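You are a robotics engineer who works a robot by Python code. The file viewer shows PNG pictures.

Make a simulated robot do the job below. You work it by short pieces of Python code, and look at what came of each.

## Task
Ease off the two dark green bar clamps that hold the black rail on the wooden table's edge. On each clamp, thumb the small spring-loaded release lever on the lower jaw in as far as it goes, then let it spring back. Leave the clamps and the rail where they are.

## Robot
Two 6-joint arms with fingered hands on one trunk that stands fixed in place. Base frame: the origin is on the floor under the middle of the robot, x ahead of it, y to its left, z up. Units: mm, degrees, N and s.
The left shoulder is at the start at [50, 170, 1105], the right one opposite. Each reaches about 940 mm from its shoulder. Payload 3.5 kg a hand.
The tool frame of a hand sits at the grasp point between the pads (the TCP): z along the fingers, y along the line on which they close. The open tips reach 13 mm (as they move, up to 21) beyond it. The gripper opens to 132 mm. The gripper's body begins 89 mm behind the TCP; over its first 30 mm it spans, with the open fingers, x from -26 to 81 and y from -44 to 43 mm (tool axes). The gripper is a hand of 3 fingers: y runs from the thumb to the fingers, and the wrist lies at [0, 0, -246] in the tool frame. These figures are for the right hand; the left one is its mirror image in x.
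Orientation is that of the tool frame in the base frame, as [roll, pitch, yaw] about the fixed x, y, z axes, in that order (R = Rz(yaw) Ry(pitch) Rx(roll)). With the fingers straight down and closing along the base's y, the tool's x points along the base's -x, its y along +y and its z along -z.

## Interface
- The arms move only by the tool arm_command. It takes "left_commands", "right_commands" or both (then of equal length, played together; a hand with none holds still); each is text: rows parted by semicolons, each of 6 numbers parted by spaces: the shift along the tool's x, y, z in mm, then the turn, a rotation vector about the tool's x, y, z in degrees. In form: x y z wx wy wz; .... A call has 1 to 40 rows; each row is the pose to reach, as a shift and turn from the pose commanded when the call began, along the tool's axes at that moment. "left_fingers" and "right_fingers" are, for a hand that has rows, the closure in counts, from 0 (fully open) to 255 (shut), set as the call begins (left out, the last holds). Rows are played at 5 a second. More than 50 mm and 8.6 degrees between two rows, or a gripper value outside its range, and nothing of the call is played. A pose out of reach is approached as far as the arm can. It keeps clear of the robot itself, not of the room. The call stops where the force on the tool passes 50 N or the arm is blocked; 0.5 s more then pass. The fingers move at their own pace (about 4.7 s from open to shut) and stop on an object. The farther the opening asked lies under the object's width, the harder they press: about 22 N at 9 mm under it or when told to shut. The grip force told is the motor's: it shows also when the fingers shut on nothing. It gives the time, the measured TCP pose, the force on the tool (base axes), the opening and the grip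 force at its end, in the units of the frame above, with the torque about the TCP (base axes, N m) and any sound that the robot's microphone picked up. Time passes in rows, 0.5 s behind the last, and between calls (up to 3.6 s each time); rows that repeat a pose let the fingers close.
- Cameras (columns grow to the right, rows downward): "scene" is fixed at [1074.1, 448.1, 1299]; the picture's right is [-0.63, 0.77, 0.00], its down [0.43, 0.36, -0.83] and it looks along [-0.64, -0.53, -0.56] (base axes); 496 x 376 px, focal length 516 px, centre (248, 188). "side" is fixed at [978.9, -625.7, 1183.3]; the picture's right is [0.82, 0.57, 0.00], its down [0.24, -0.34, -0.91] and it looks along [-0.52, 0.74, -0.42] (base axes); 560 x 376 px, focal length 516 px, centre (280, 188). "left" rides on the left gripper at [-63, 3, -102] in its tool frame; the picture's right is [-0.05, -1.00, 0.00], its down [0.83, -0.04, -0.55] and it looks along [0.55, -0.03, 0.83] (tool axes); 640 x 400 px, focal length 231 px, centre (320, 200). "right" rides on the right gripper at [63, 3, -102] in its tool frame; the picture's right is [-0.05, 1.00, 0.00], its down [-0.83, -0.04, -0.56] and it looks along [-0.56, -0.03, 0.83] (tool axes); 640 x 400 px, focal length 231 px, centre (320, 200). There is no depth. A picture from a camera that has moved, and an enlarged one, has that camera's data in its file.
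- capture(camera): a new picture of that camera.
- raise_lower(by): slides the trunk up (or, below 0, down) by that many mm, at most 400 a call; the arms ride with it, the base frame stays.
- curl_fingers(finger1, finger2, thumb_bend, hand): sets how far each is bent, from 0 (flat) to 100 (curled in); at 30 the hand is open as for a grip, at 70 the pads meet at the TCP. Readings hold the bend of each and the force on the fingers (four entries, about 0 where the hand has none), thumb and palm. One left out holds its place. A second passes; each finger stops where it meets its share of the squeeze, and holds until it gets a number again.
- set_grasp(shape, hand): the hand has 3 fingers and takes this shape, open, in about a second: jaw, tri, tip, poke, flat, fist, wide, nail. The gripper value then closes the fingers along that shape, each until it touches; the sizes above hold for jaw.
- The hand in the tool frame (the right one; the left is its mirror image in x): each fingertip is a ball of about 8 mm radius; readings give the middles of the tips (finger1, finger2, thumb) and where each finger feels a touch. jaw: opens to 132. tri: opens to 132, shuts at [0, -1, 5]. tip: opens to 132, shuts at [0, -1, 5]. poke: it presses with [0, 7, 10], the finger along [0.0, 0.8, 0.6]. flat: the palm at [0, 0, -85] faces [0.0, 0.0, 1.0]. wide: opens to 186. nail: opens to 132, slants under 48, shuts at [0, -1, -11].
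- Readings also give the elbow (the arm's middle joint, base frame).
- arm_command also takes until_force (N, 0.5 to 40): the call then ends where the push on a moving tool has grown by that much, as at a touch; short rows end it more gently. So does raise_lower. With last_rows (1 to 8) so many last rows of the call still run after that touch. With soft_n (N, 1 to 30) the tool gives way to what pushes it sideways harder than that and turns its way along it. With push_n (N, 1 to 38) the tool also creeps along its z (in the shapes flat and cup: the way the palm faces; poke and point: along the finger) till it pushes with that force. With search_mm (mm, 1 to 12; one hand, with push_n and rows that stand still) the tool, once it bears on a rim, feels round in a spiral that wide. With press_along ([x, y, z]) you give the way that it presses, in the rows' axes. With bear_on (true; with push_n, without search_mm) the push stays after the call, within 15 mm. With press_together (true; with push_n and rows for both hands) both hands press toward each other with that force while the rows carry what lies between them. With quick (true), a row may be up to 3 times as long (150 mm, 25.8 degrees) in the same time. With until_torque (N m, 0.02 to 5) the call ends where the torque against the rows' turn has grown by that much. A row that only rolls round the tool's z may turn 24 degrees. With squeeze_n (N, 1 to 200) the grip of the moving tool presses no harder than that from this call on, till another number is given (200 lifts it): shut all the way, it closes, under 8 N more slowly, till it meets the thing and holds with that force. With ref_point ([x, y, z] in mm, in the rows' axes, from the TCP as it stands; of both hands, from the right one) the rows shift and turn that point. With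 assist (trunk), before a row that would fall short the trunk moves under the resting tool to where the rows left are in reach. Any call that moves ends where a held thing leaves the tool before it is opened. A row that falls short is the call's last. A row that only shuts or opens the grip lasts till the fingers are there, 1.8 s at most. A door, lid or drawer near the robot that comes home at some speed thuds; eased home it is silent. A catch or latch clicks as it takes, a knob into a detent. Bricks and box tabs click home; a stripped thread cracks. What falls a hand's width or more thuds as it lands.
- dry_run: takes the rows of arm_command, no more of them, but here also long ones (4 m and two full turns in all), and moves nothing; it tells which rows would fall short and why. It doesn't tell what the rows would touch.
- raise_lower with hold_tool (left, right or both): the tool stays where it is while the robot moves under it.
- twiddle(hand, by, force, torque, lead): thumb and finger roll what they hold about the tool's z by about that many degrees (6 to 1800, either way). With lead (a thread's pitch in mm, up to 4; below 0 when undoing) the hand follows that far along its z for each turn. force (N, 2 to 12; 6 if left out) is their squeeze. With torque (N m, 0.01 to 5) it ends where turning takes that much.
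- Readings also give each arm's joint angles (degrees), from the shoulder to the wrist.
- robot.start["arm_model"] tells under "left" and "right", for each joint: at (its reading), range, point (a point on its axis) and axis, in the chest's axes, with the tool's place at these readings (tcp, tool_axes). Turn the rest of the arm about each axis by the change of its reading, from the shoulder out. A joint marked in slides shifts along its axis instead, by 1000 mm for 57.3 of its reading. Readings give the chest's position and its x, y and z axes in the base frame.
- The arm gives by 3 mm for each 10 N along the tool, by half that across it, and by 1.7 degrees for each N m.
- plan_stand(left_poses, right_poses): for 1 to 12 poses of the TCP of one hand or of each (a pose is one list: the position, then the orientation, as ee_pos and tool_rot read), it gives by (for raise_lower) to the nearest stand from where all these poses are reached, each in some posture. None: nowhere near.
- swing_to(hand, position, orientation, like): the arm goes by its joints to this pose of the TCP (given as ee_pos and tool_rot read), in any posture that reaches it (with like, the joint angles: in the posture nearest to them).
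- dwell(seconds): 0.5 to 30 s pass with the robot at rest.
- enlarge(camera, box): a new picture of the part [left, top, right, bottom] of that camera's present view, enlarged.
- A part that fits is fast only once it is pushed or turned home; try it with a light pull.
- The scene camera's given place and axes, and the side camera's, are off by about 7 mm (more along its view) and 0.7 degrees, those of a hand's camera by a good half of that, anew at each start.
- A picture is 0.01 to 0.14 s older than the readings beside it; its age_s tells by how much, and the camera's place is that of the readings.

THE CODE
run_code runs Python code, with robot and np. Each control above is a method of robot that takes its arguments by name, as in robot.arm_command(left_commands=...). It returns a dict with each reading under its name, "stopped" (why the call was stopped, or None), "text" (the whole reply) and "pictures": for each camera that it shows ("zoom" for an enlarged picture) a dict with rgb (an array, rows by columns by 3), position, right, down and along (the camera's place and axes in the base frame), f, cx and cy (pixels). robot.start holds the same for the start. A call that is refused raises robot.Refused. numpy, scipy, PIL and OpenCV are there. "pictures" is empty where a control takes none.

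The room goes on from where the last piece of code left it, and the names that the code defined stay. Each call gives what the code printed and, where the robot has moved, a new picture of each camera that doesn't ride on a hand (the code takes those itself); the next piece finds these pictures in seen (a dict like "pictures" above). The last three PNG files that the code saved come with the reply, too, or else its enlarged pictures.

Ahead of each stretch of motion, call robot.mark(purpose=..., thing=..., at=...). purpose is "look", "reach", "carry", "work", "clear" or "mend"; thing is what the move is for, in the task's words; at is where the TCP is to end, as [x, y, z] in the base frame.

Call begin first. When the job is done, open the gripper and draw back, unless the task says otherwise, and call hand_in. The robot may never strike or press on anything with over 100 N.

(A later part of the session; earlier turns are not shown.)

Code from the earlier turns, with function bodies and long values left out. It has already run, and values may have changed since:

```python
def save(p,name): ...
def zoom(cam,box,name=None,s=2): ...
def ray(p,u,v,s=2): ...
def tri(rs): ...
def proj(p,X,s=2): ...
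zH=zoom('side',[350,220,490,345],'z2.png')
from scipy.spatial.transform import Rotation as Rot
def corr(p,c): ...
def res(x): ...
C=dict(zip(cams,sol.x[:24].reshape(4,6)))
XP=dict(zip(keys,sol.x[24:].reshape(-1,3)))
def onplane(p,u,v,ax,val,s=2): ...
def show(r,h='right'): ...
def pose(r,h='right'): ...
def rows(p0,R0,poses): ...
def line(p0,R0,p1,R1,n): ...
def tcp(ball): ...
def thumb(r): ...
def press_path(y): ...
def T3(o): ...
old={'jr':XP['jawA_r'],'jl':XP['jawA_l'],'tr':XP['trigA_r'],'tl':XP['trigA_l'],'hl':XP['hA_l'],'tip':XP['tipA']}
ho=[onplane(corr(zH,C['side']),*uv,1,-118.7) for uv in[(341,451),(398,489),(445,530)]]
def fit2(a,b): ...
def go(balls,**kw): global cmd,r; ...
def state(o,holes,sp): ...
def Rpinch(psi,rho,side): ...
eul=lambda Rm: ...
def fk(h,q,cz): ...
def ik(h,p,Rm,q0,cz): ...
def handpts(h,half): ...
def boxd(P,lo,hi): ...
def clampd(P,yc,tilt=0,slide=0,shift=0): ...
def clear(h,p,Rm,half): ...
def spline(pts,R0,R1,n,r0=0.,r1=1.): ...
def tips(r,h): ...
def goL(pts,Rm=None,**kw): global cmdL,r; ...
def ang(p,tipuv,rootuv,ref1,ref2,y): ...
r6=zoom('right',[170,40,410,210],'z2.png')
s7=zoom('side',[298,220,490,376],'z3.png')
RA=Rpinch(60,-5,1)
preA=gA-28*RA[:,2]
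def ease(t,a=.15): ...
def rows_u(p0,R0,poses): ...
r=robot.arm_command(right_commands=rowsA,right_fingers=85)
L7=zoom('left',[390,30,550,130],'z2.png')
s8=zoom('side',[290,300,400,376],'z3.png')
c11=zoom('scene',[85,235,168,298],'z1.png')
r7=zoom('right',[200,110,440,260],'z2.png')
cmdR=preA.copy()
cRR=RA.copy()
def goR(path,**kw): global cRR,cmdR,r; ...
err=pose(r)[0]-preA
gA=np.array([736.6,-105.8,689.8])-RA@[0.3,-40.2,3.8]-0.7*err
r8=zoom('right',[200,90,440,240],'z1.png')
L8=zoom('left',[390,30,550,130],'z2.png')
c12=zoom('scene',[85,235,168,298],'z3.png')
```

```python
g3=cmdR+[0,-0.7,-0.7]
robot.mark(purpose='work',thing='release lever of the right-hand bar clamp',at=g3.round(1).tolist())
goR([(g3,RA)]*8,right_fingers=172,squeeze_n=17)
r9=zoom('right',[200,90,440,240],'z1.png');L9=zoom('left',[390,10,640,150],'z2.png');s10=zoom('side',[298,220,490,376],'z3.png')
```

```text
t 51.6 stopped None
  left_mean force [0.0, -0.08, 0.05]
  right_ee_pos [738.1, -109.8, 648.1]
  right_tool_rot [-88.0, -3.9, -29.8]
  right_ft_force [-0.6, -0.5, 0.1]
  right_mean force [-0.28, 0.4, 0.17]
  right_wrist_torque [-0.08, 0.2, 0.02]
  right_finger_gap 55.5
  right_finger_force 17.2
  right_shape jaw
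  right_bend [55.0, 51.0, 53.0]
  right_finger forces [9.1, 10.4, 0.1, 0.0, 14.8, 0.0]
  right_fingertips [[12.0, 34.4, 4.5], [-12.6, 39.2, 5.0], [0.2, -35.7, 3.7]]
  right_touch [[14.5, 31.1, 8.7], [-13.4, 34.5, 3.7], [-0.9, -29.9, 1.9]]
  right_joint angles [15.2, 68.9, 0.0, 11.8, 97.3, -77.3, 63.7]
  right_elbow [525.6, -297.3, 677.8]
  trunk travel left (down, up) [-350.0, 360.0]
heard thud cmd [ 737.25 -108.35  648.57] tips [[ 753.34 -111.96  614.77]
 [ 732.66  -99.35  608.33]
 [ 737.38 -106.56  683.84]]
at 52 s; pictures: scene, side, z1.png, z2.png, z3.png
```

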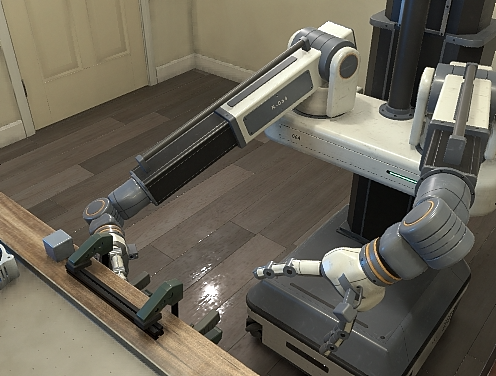

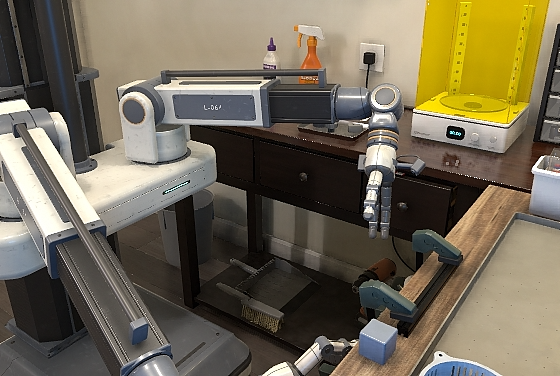

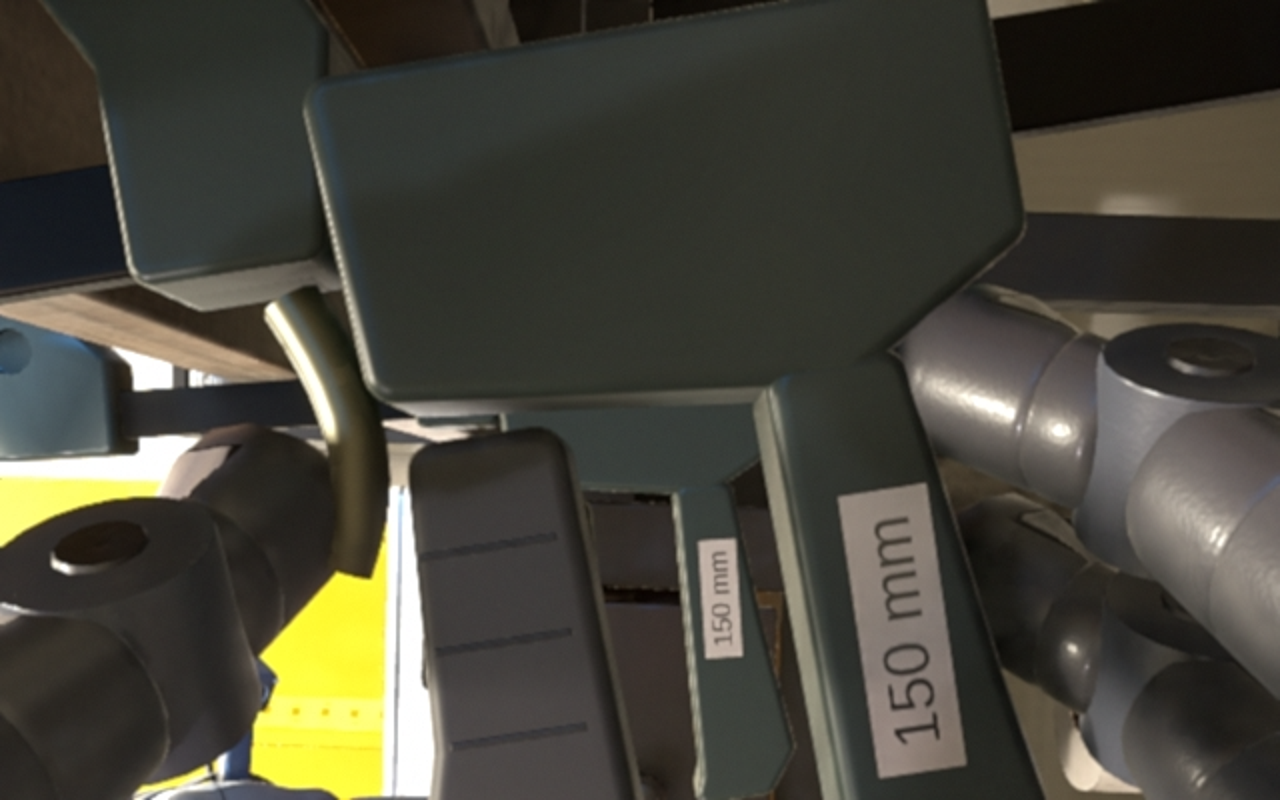

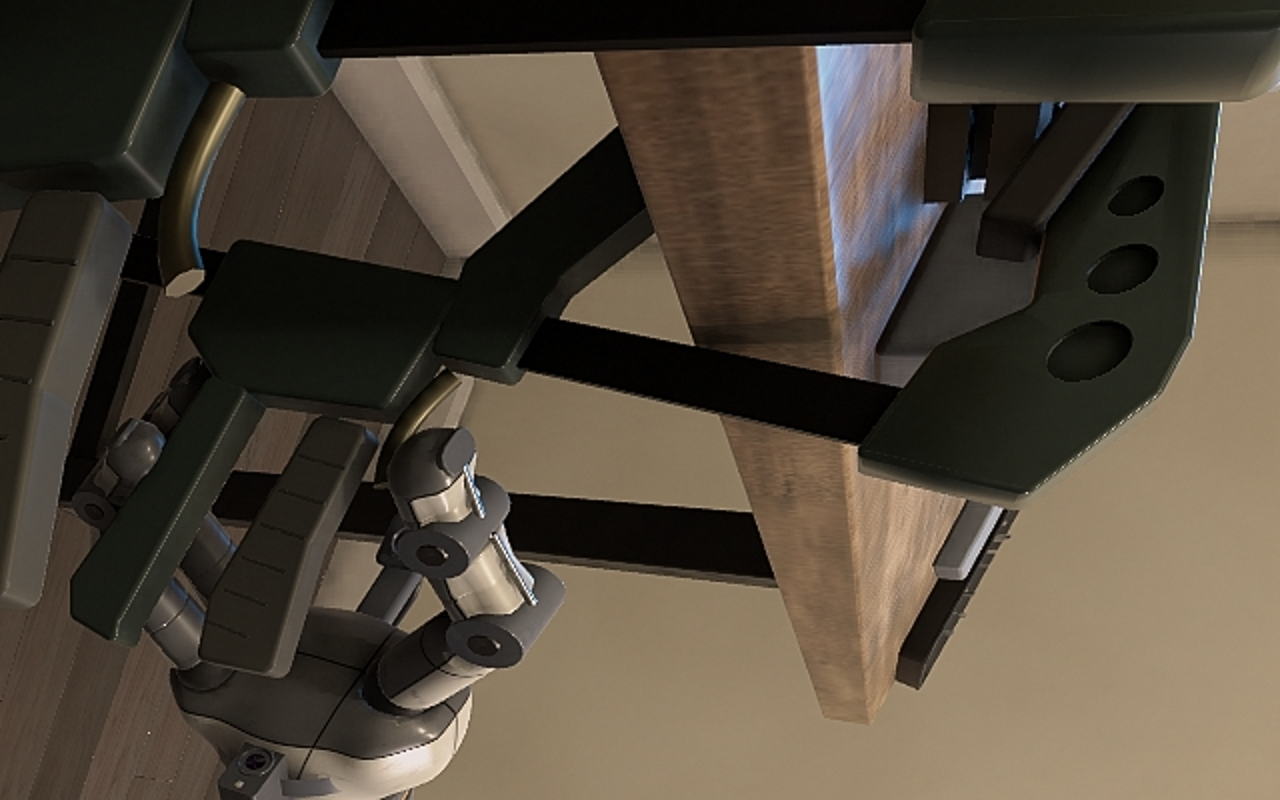

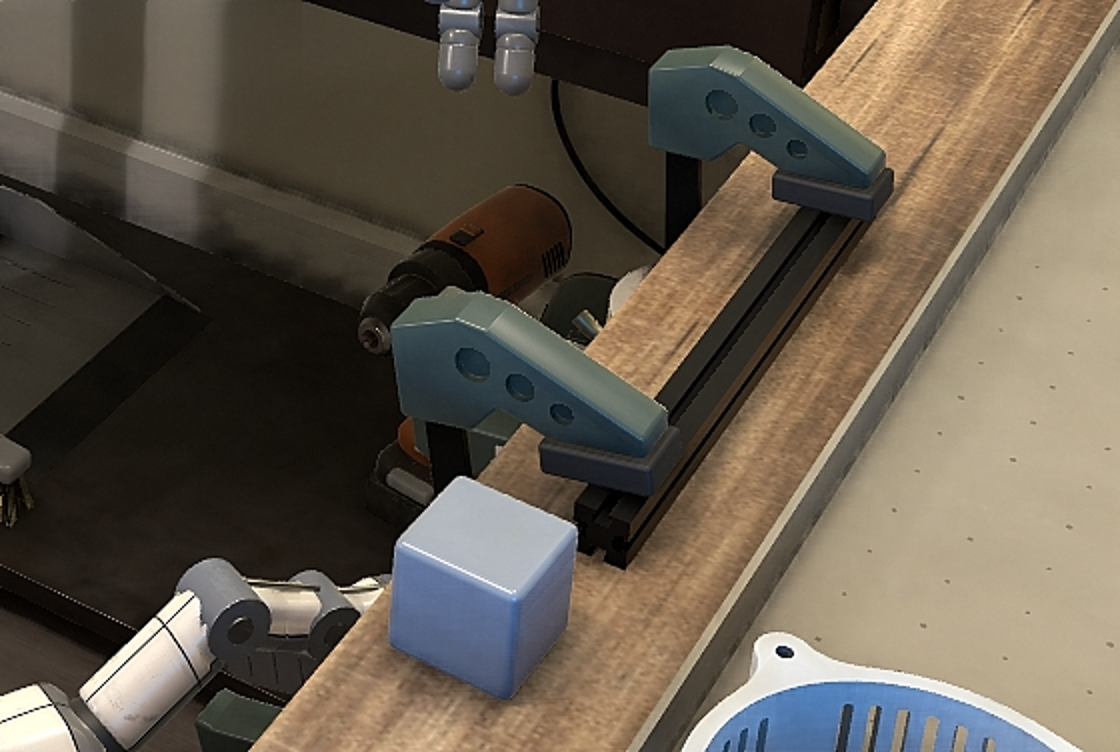

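```python
def ang2(p,tipuv,rootuv,ref1,ref2,y):
    a,b=[onplane(p,*uv,1,y)[[0,2]] for uv in(tipuv,rootuv)];c,d=[onplane(p,*uv,1,y-9)[[0,2]] for uv in(ref1,ref2)]
    return np.degrees(np.angle(((a-b)@[1,1j])/((d-c)@[1,1j])))
print(ang2(r8,(324,578),(305,290),(700,2),(345,69),-106.7),ang2(r9,(370,578),(290,297),(790,2),(328,78),-108))
hn=[onplane(corr(s10,C['side']),*uv,1,-118.2) for uv in[(473,364),(520,387),(562,413)]]
a,inv=fit2(ho,hn);print('tilt holes',a)
b1,b2=onplane(L9,522,370,1,-107.5),onplane(L9,858,445,1,-107.5);print('bar tilt',np.degrees(np.arctan2(b1[0]-b2[0],b2[2]-b1[2])),'free bar',np.linalg.norm(b1-b2))
print('rail edge',onplane(L9,1033,130,1,-97))
```

```text
82.8908132971355 96.51666841794335
tilt holes 11.57330583423808
bar tilt 10.781525050716077 free bar 67.50398572085228
rail edge [797.8  -97.   764.21]
at 52 s; pictures: none, as the robot has not moved
```

```python
piv=np.array([799,0,764.]);path=[]
for i in range(1,8):
    t=i/7;s=t*t*(3-2*t);Q=Rot.from_rotvec([0,9.5*s,0],degrees=True).as_matrix()
    path.append((piv+Q@(cmdR-piv)+np.array([0.5,-0.8,3.0])*s,Q@cRR))
print(path[-1][0],robot.dry_run(right_commands=rows(cmdR,cRR,path))['text'])
robot.mark(purpose='mend',thing='right-hand bar clamp',at=path[-1][0].round(1).tolist())
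goR(path,until_force=8)
r10=zoom('right',[60,0,500,275],'z1.png');L10=zoom('left',[390,10,640,150],'z2.png');s11=zoom('side',[298,220,490,376],'z3.png')
```

```text
[ 719.55 -109.15  663.35] every row is in reach
right fingertips at the last pose, as now bent (base frame): [[730.0, -112.0, 628.0], [709.0, -100.0, 625.0], [725.0, -107.0, 699.0]]
t 53.3 stopped None
  right_ee_pos [720.4, -110.2, 662.3]
  right_tool_rot [-92.4, 3.9, -30.0]
  right_ft_force [1.9, 0.9, -3.2]
  right_wrist_torque [-0.12, 0.26, 0.03]
  right_finger_gap 55.6
  right_finger_force 17.1
  right_shape jaw
  right_bend [54.0, 52.0, 53.0]
  right_finger forces [9.3, 10.3, 0.1, 0.1, 16.1, 0.1]
  right_fingertips [[12.0, 34.4, 4.5], [-12.6, 39.2, 5.0], [0.2, -35.7, 3.7]]
  right_touch [[13.8, 31.0, 10.6], [-12.6, 34.3, 3.9], [-0.9, -30.7, 2.5]]
  right_joint angles [15.8, 71.3, 0.0, 10.3, 92.3, -75.9, 75.1]
  right_elbow [503.3, -300.6, 707.4]
  trunk travel left (down, up) [-350.0, 360.0]
heard None cmd [ 719.55 -109.15  663.35] tips [[ 730.26 -112.36  627.01]
 [ 708.87  -99.67  623.87]
 [ 725.26 -107.01  697.72]]
at 53 s; pictures: scene, side, z1.png, z2.png, z3.png
```

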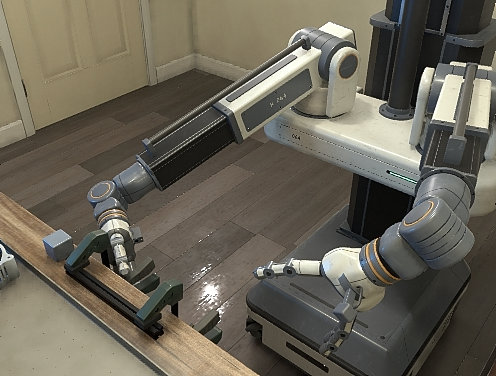

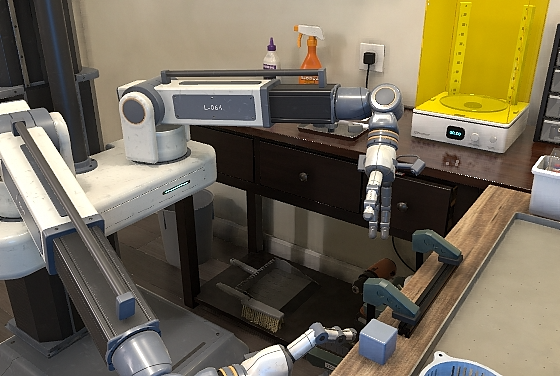

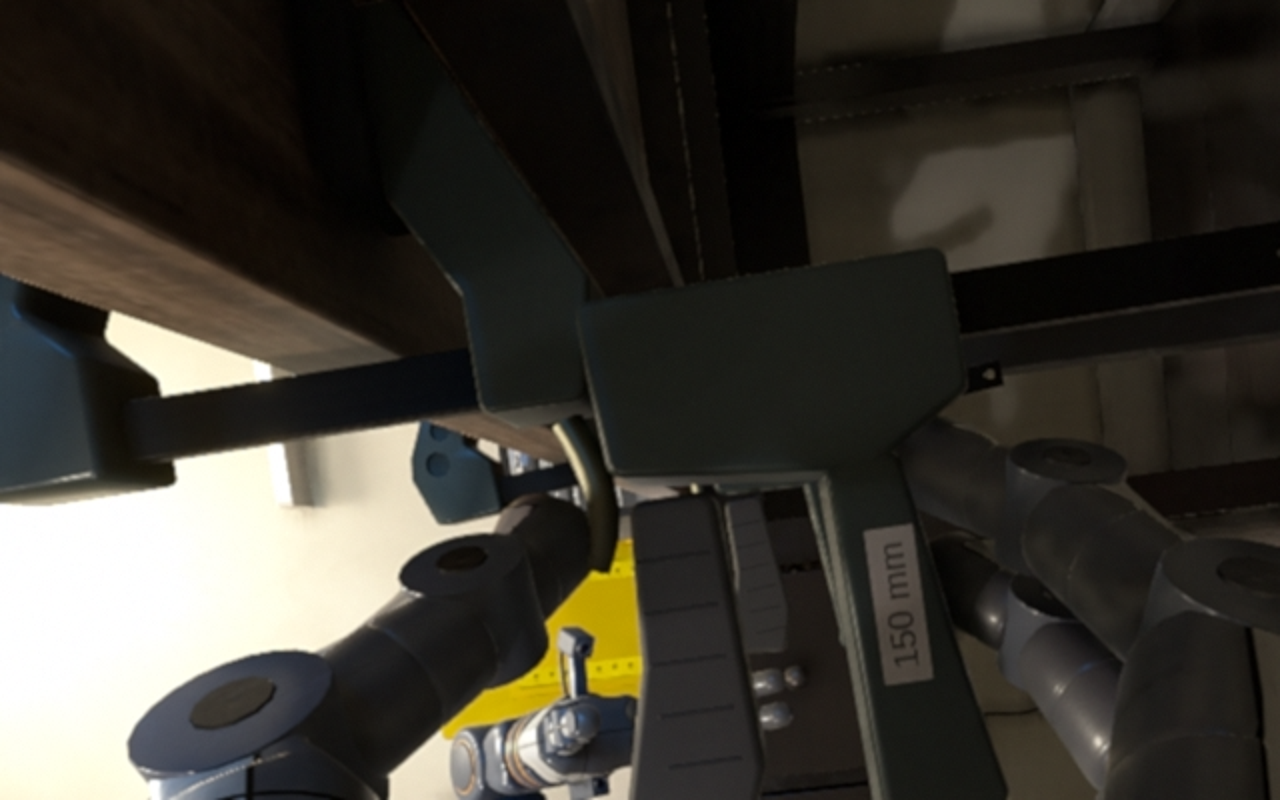

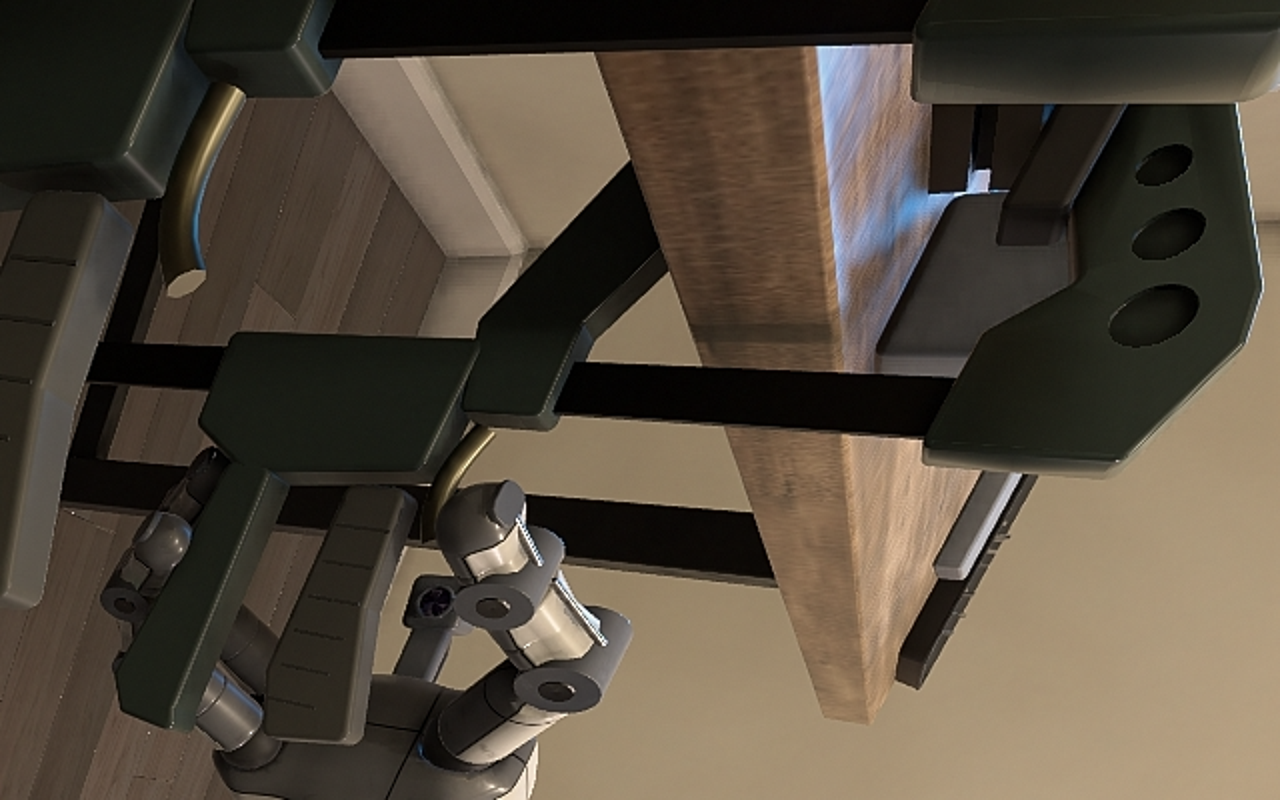

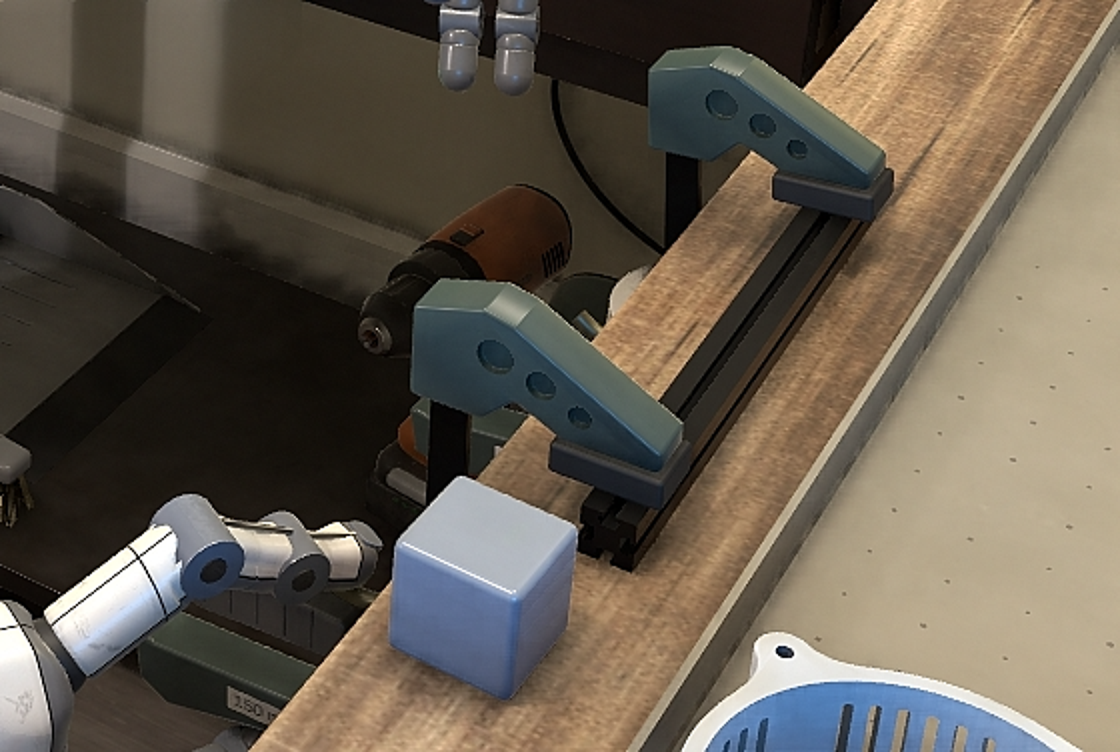

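```python
b1,b2=onplane(L10,558,413,1,-108.5),onplane(L10,923,438,1,-108.5);print('bar tilt',np.degrees(np.arctan2(b1[0]-b2[0],b2[2]-b1[2])),'free bar',np.linalg.norm(b1-b2))
robot.mark(purpose='clear',thing='release lever of the right-hand bar clamp',at=cmdR.round(1).tolist())
goR([(cmdR,cRR)]*8,right_fingers=50)
r11=zoom('right',[60,0,500,275],'z1.png');L11=zoom('left',[390,10,640,150],'z2.png');s12=zoom('side',[298,220,490,376],'z3.png')
```

```text
bar tilt 1.4979581398615054 free bar 64.56672785959262
t 56.6 stopped None
  left_mean force [-0.07, -0.02, -0.01]
  right_ee_pos [718.0, -111.6, 663.6]
  right_tool_rot [-92.4, 3.9, -30.0]
  right_ft_force [0.2, -0.3, 0.1]
  right_mean force [0.3, 0.07, -0.36]
  right_wrist_torque [0.04, -0.01, 0.0]
  right_finger_gap 107.4
  right_finger_force 0.1
  right_shape jaw
  right_bend [38.0, 38.0, 37.0]
  right_finger forces [0.0, 0.0, 0.0, 0.0, 0.0, 0.1]
  right_fingertips [[11.3, 61.4, 4.4], [-12.6, 61.1, 4.9], [-0.1, -62.5, 3.8]]
  right_joint angles [15.8, 71.4, 0.0, 10.2, 92.3, -75.9, 75.2]
  right_elbow [505.3, -299.7, 706.9]
  trunk travel left (down, up) [-350.0, 360.0]
heard None cmd [ 719.55 -109.15  663.35] tips [[ 725.05 -113.56  601.44]
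 [ 704.67 -101.21  603.35]
 [ 724.79 -108.11  725.75]]
at 57 s; pictures: scene, side, z1.png, z2.png, z3.png
```

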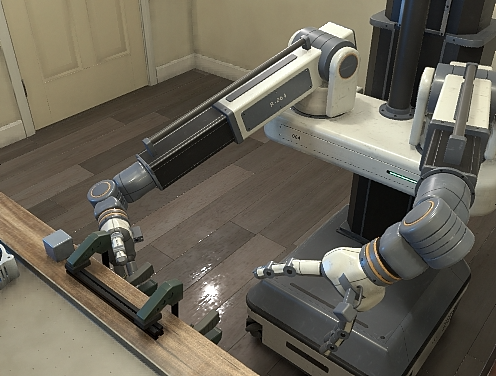

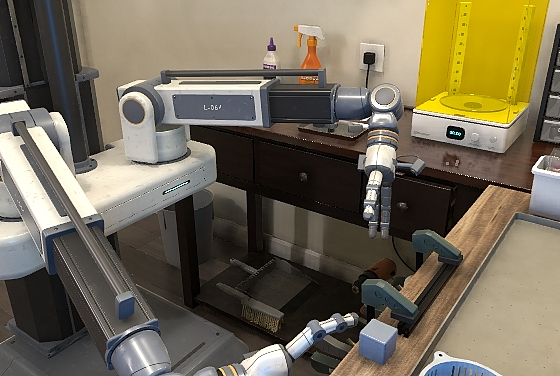

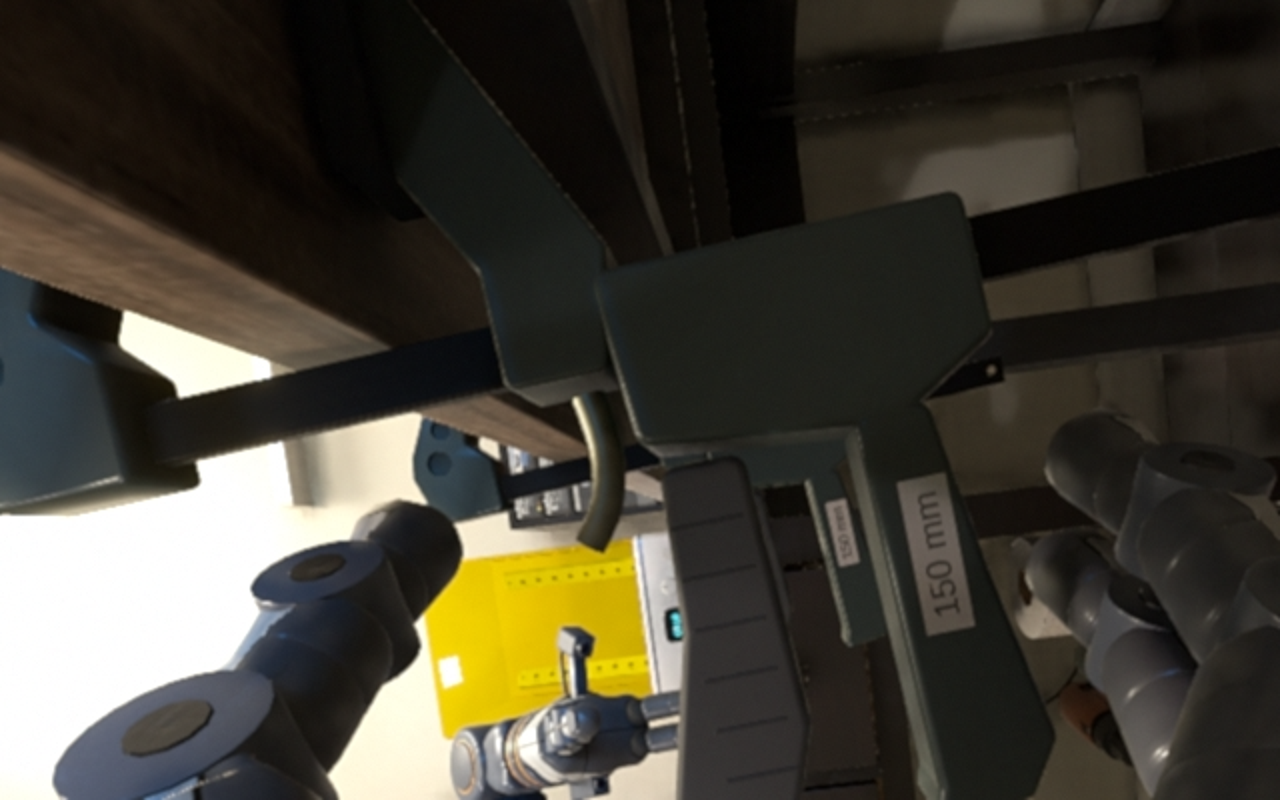

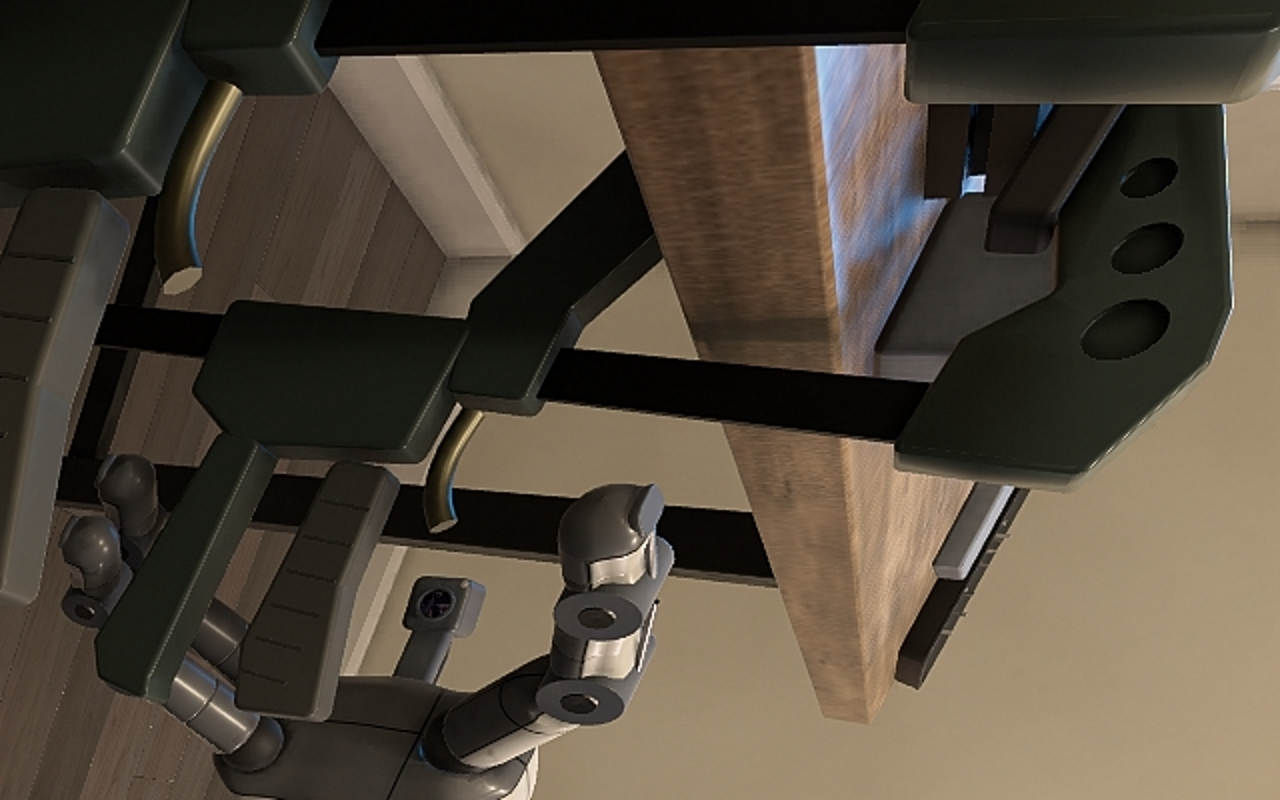

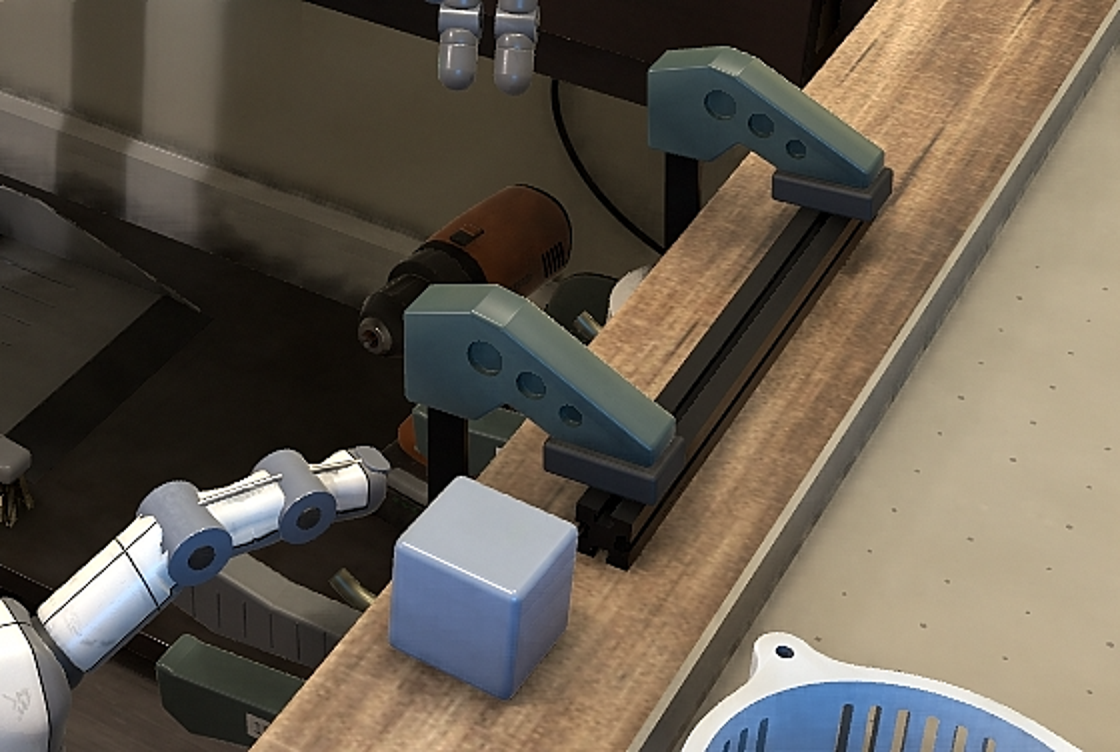

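```python
endR=np.array([650,-215,668.])
back=spline([cmdR,cmdR+[-10,-26,-1],cmdR+[-34,-66,1],endR],cRR,cRR,10)
d=robot.dry_run(right_commands=rows(cmdR,cRR,back))['text'];assert d.startswith('every row'),d
robot.mark(purpose='clear',thing='right-hand bar clamp',at=endR.tolist())
goR(back,right_fingers=0)
L12=zoom('left',[320,0,640,200],'z1.png');zH5=zoom('side',[350,220,490,345],'z2.png');zI5=zoom('scene',[55,222,205,345],'z3.png')
```

```text
t 58.9 stopped None
  right_ee_pos [651.2, -217.3, 666.6]
  right_tool_rot [-92.4, 3.9, -30.1]
  right_ft_force [0.6, 0.8, -0.6]
  right_wrist_torque [0.02, -0.02, 0.01]
  right_finger_gap 131.8
  right_finger_force 0.1
  right_shape jaw
  right_bend [30.0, 29.0, 30.0]
  right_finger forces [0.1, 0.0, 0.0, 0.0, 0.0, 0.0]
  right_fingertips [[13.0, 73.6, 5.7], [-12.0, 74.9, 4.5], [0.1, -75.5, 3.8]]
  right_joint angles [28.6, 71.0, 0.0, 8.9, 88.1, -88.0, 74.9]
  right_elbow [443.9, -385.5, 709.5]
  trunk travel left (down, up) [-350.0, 360.0]
heard None cmd [ 650. -215.  668.] tips [[ 659.39 -219.03  592.11]
 [ 637.11 -207.56  592.57]
 [ 659.21 -213.9   741.69]]
at 59 s; pictures: scene, side, z1.png, z2.png, z3.png
```

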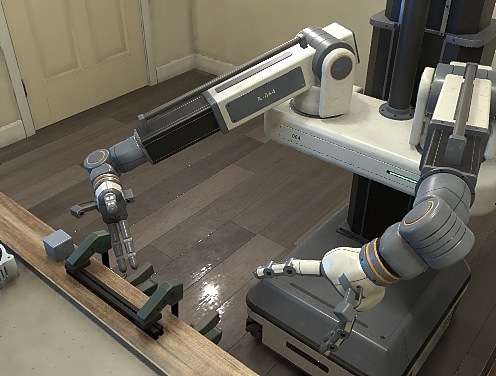

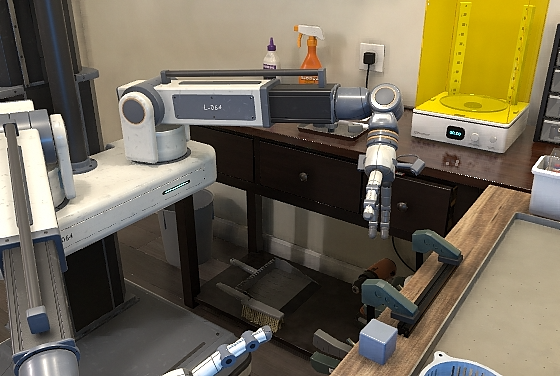

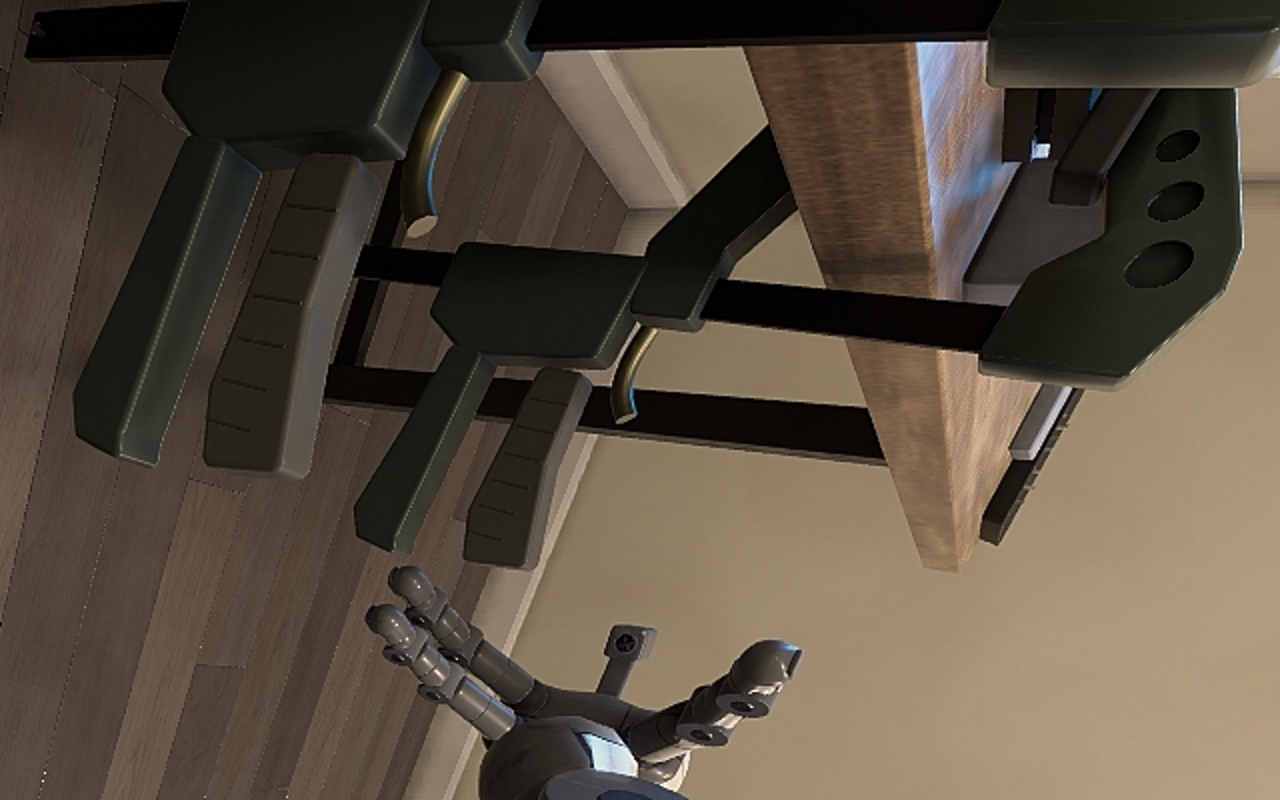

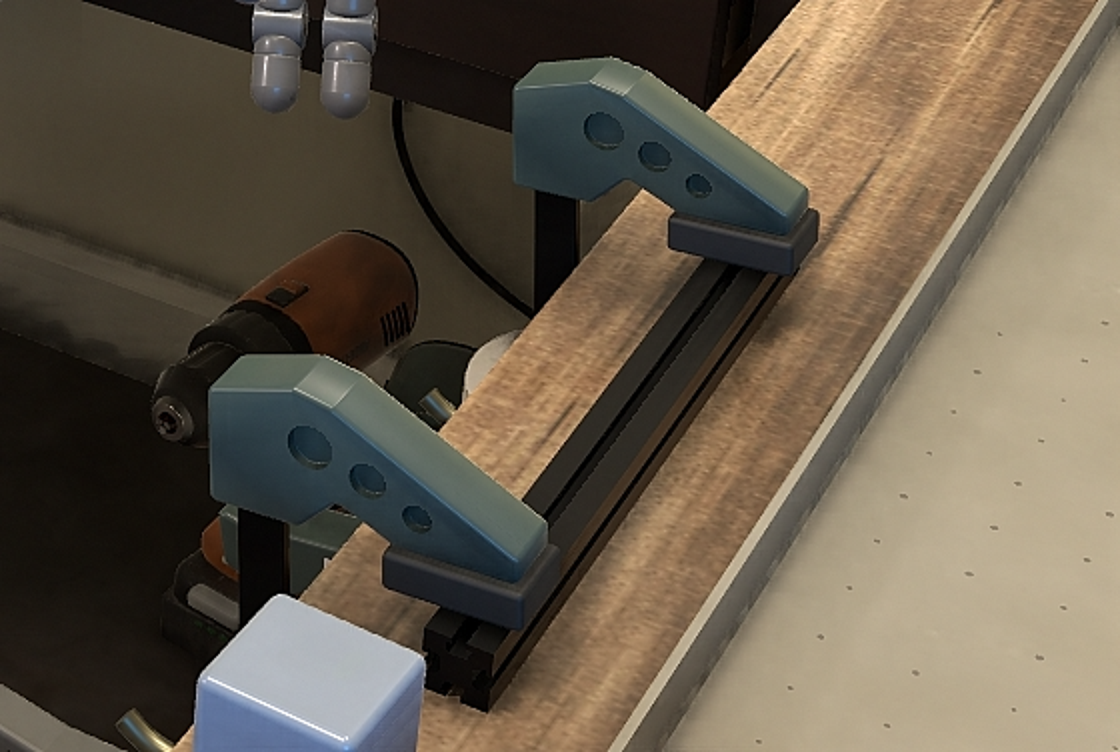

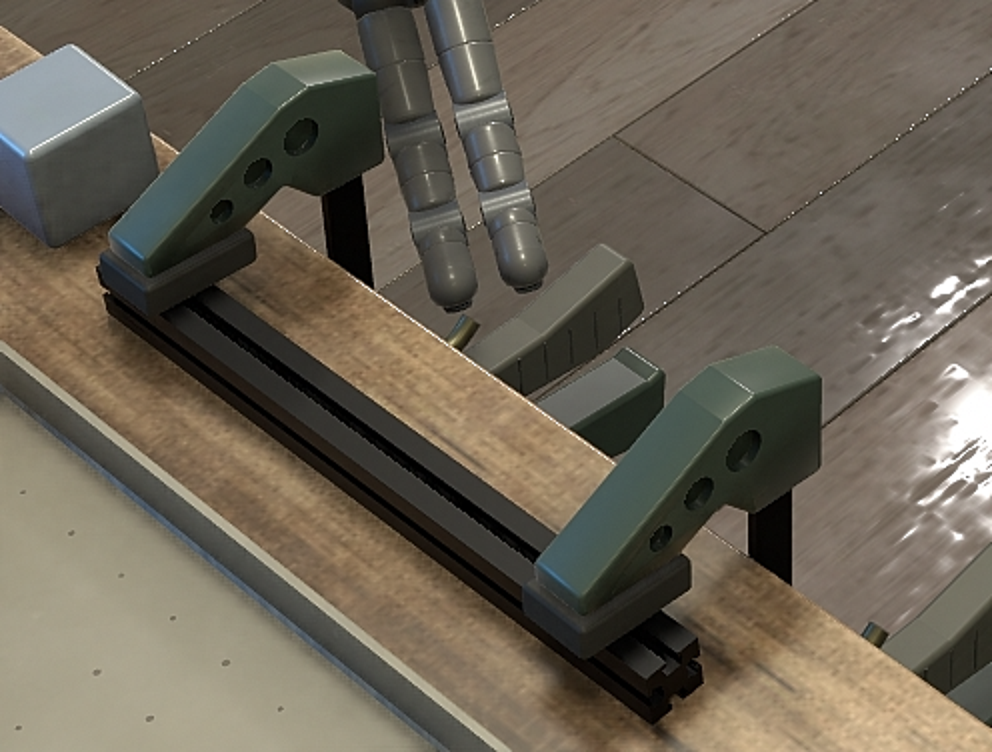

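```python
hn=[onplane(corr(zH5,C['side']),*uv,1,-118.7) for uv in[(310,447),(367,481),(417,519)]]
jr=T3([('scene',zI5,339,51),('side',zH5,212,389)])[0];jl=T3([('scene',zI5,374,75),('side',zH5,241,356)])[0]
a,inv=fit2(ho+[old['jr'],old['jl']],hn+[jr,jl]);tip_=T3([('scene',zI5,472,320),('side',zH5,125,717)])[0]
print('A tilt',a,'jaw shift',jr-old['jr'],'lever shift',tip_-old['tip'],'lever in clamp frame',inv(tip_)-old['tip'][[0,2]])
hoB=[onplane(corr(zH,C['side']),*uv,1,41.3) for uv in[(622,131),(671,161),(713,193)]];hnB=[onplane(corr(zH5,C['side']),*uv,1,41.3) for uv in[(603,131),(654,156),(699,185)]]
jrB=T3([('scene',zI5,777,347),('side',zH5,515,88)])[0];tipB_=T3([('scene',zI5,879,628),('side',zH5,428,396)])[0]
a,inv=fit2(hoB+[XP['jawB_r']],hnB+[jrB]);print('B tilt',a,jrB-XP['jawB_r'],tipB_-XP['tipB'],inv(tipB_)-XP['tipB'][[0,2]])
print('rail end',onplane(corr(zH5,C['side']),488,712,2,752)-onplane(corr(zH,C['side']),482,709,2,752))
```

```text
A tilt 4.482067700624344 jaw shift [-7.15  0.19 -3.74] lever shift [ 1.19  0.02 -9.21] lever in clamp frame [ 0.43 -3.63]
B tilt 6.700096969375127 [-5.5   1.31 -4.51] [  5.56   0.99 -10.74] [-1.26 -3.61]
rail end [ 1.36 -0.14  0.  ]
at 59 s; pictures: none, as the robot has not moved
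```

Request:
hand_in()

```text
Handed in.
```

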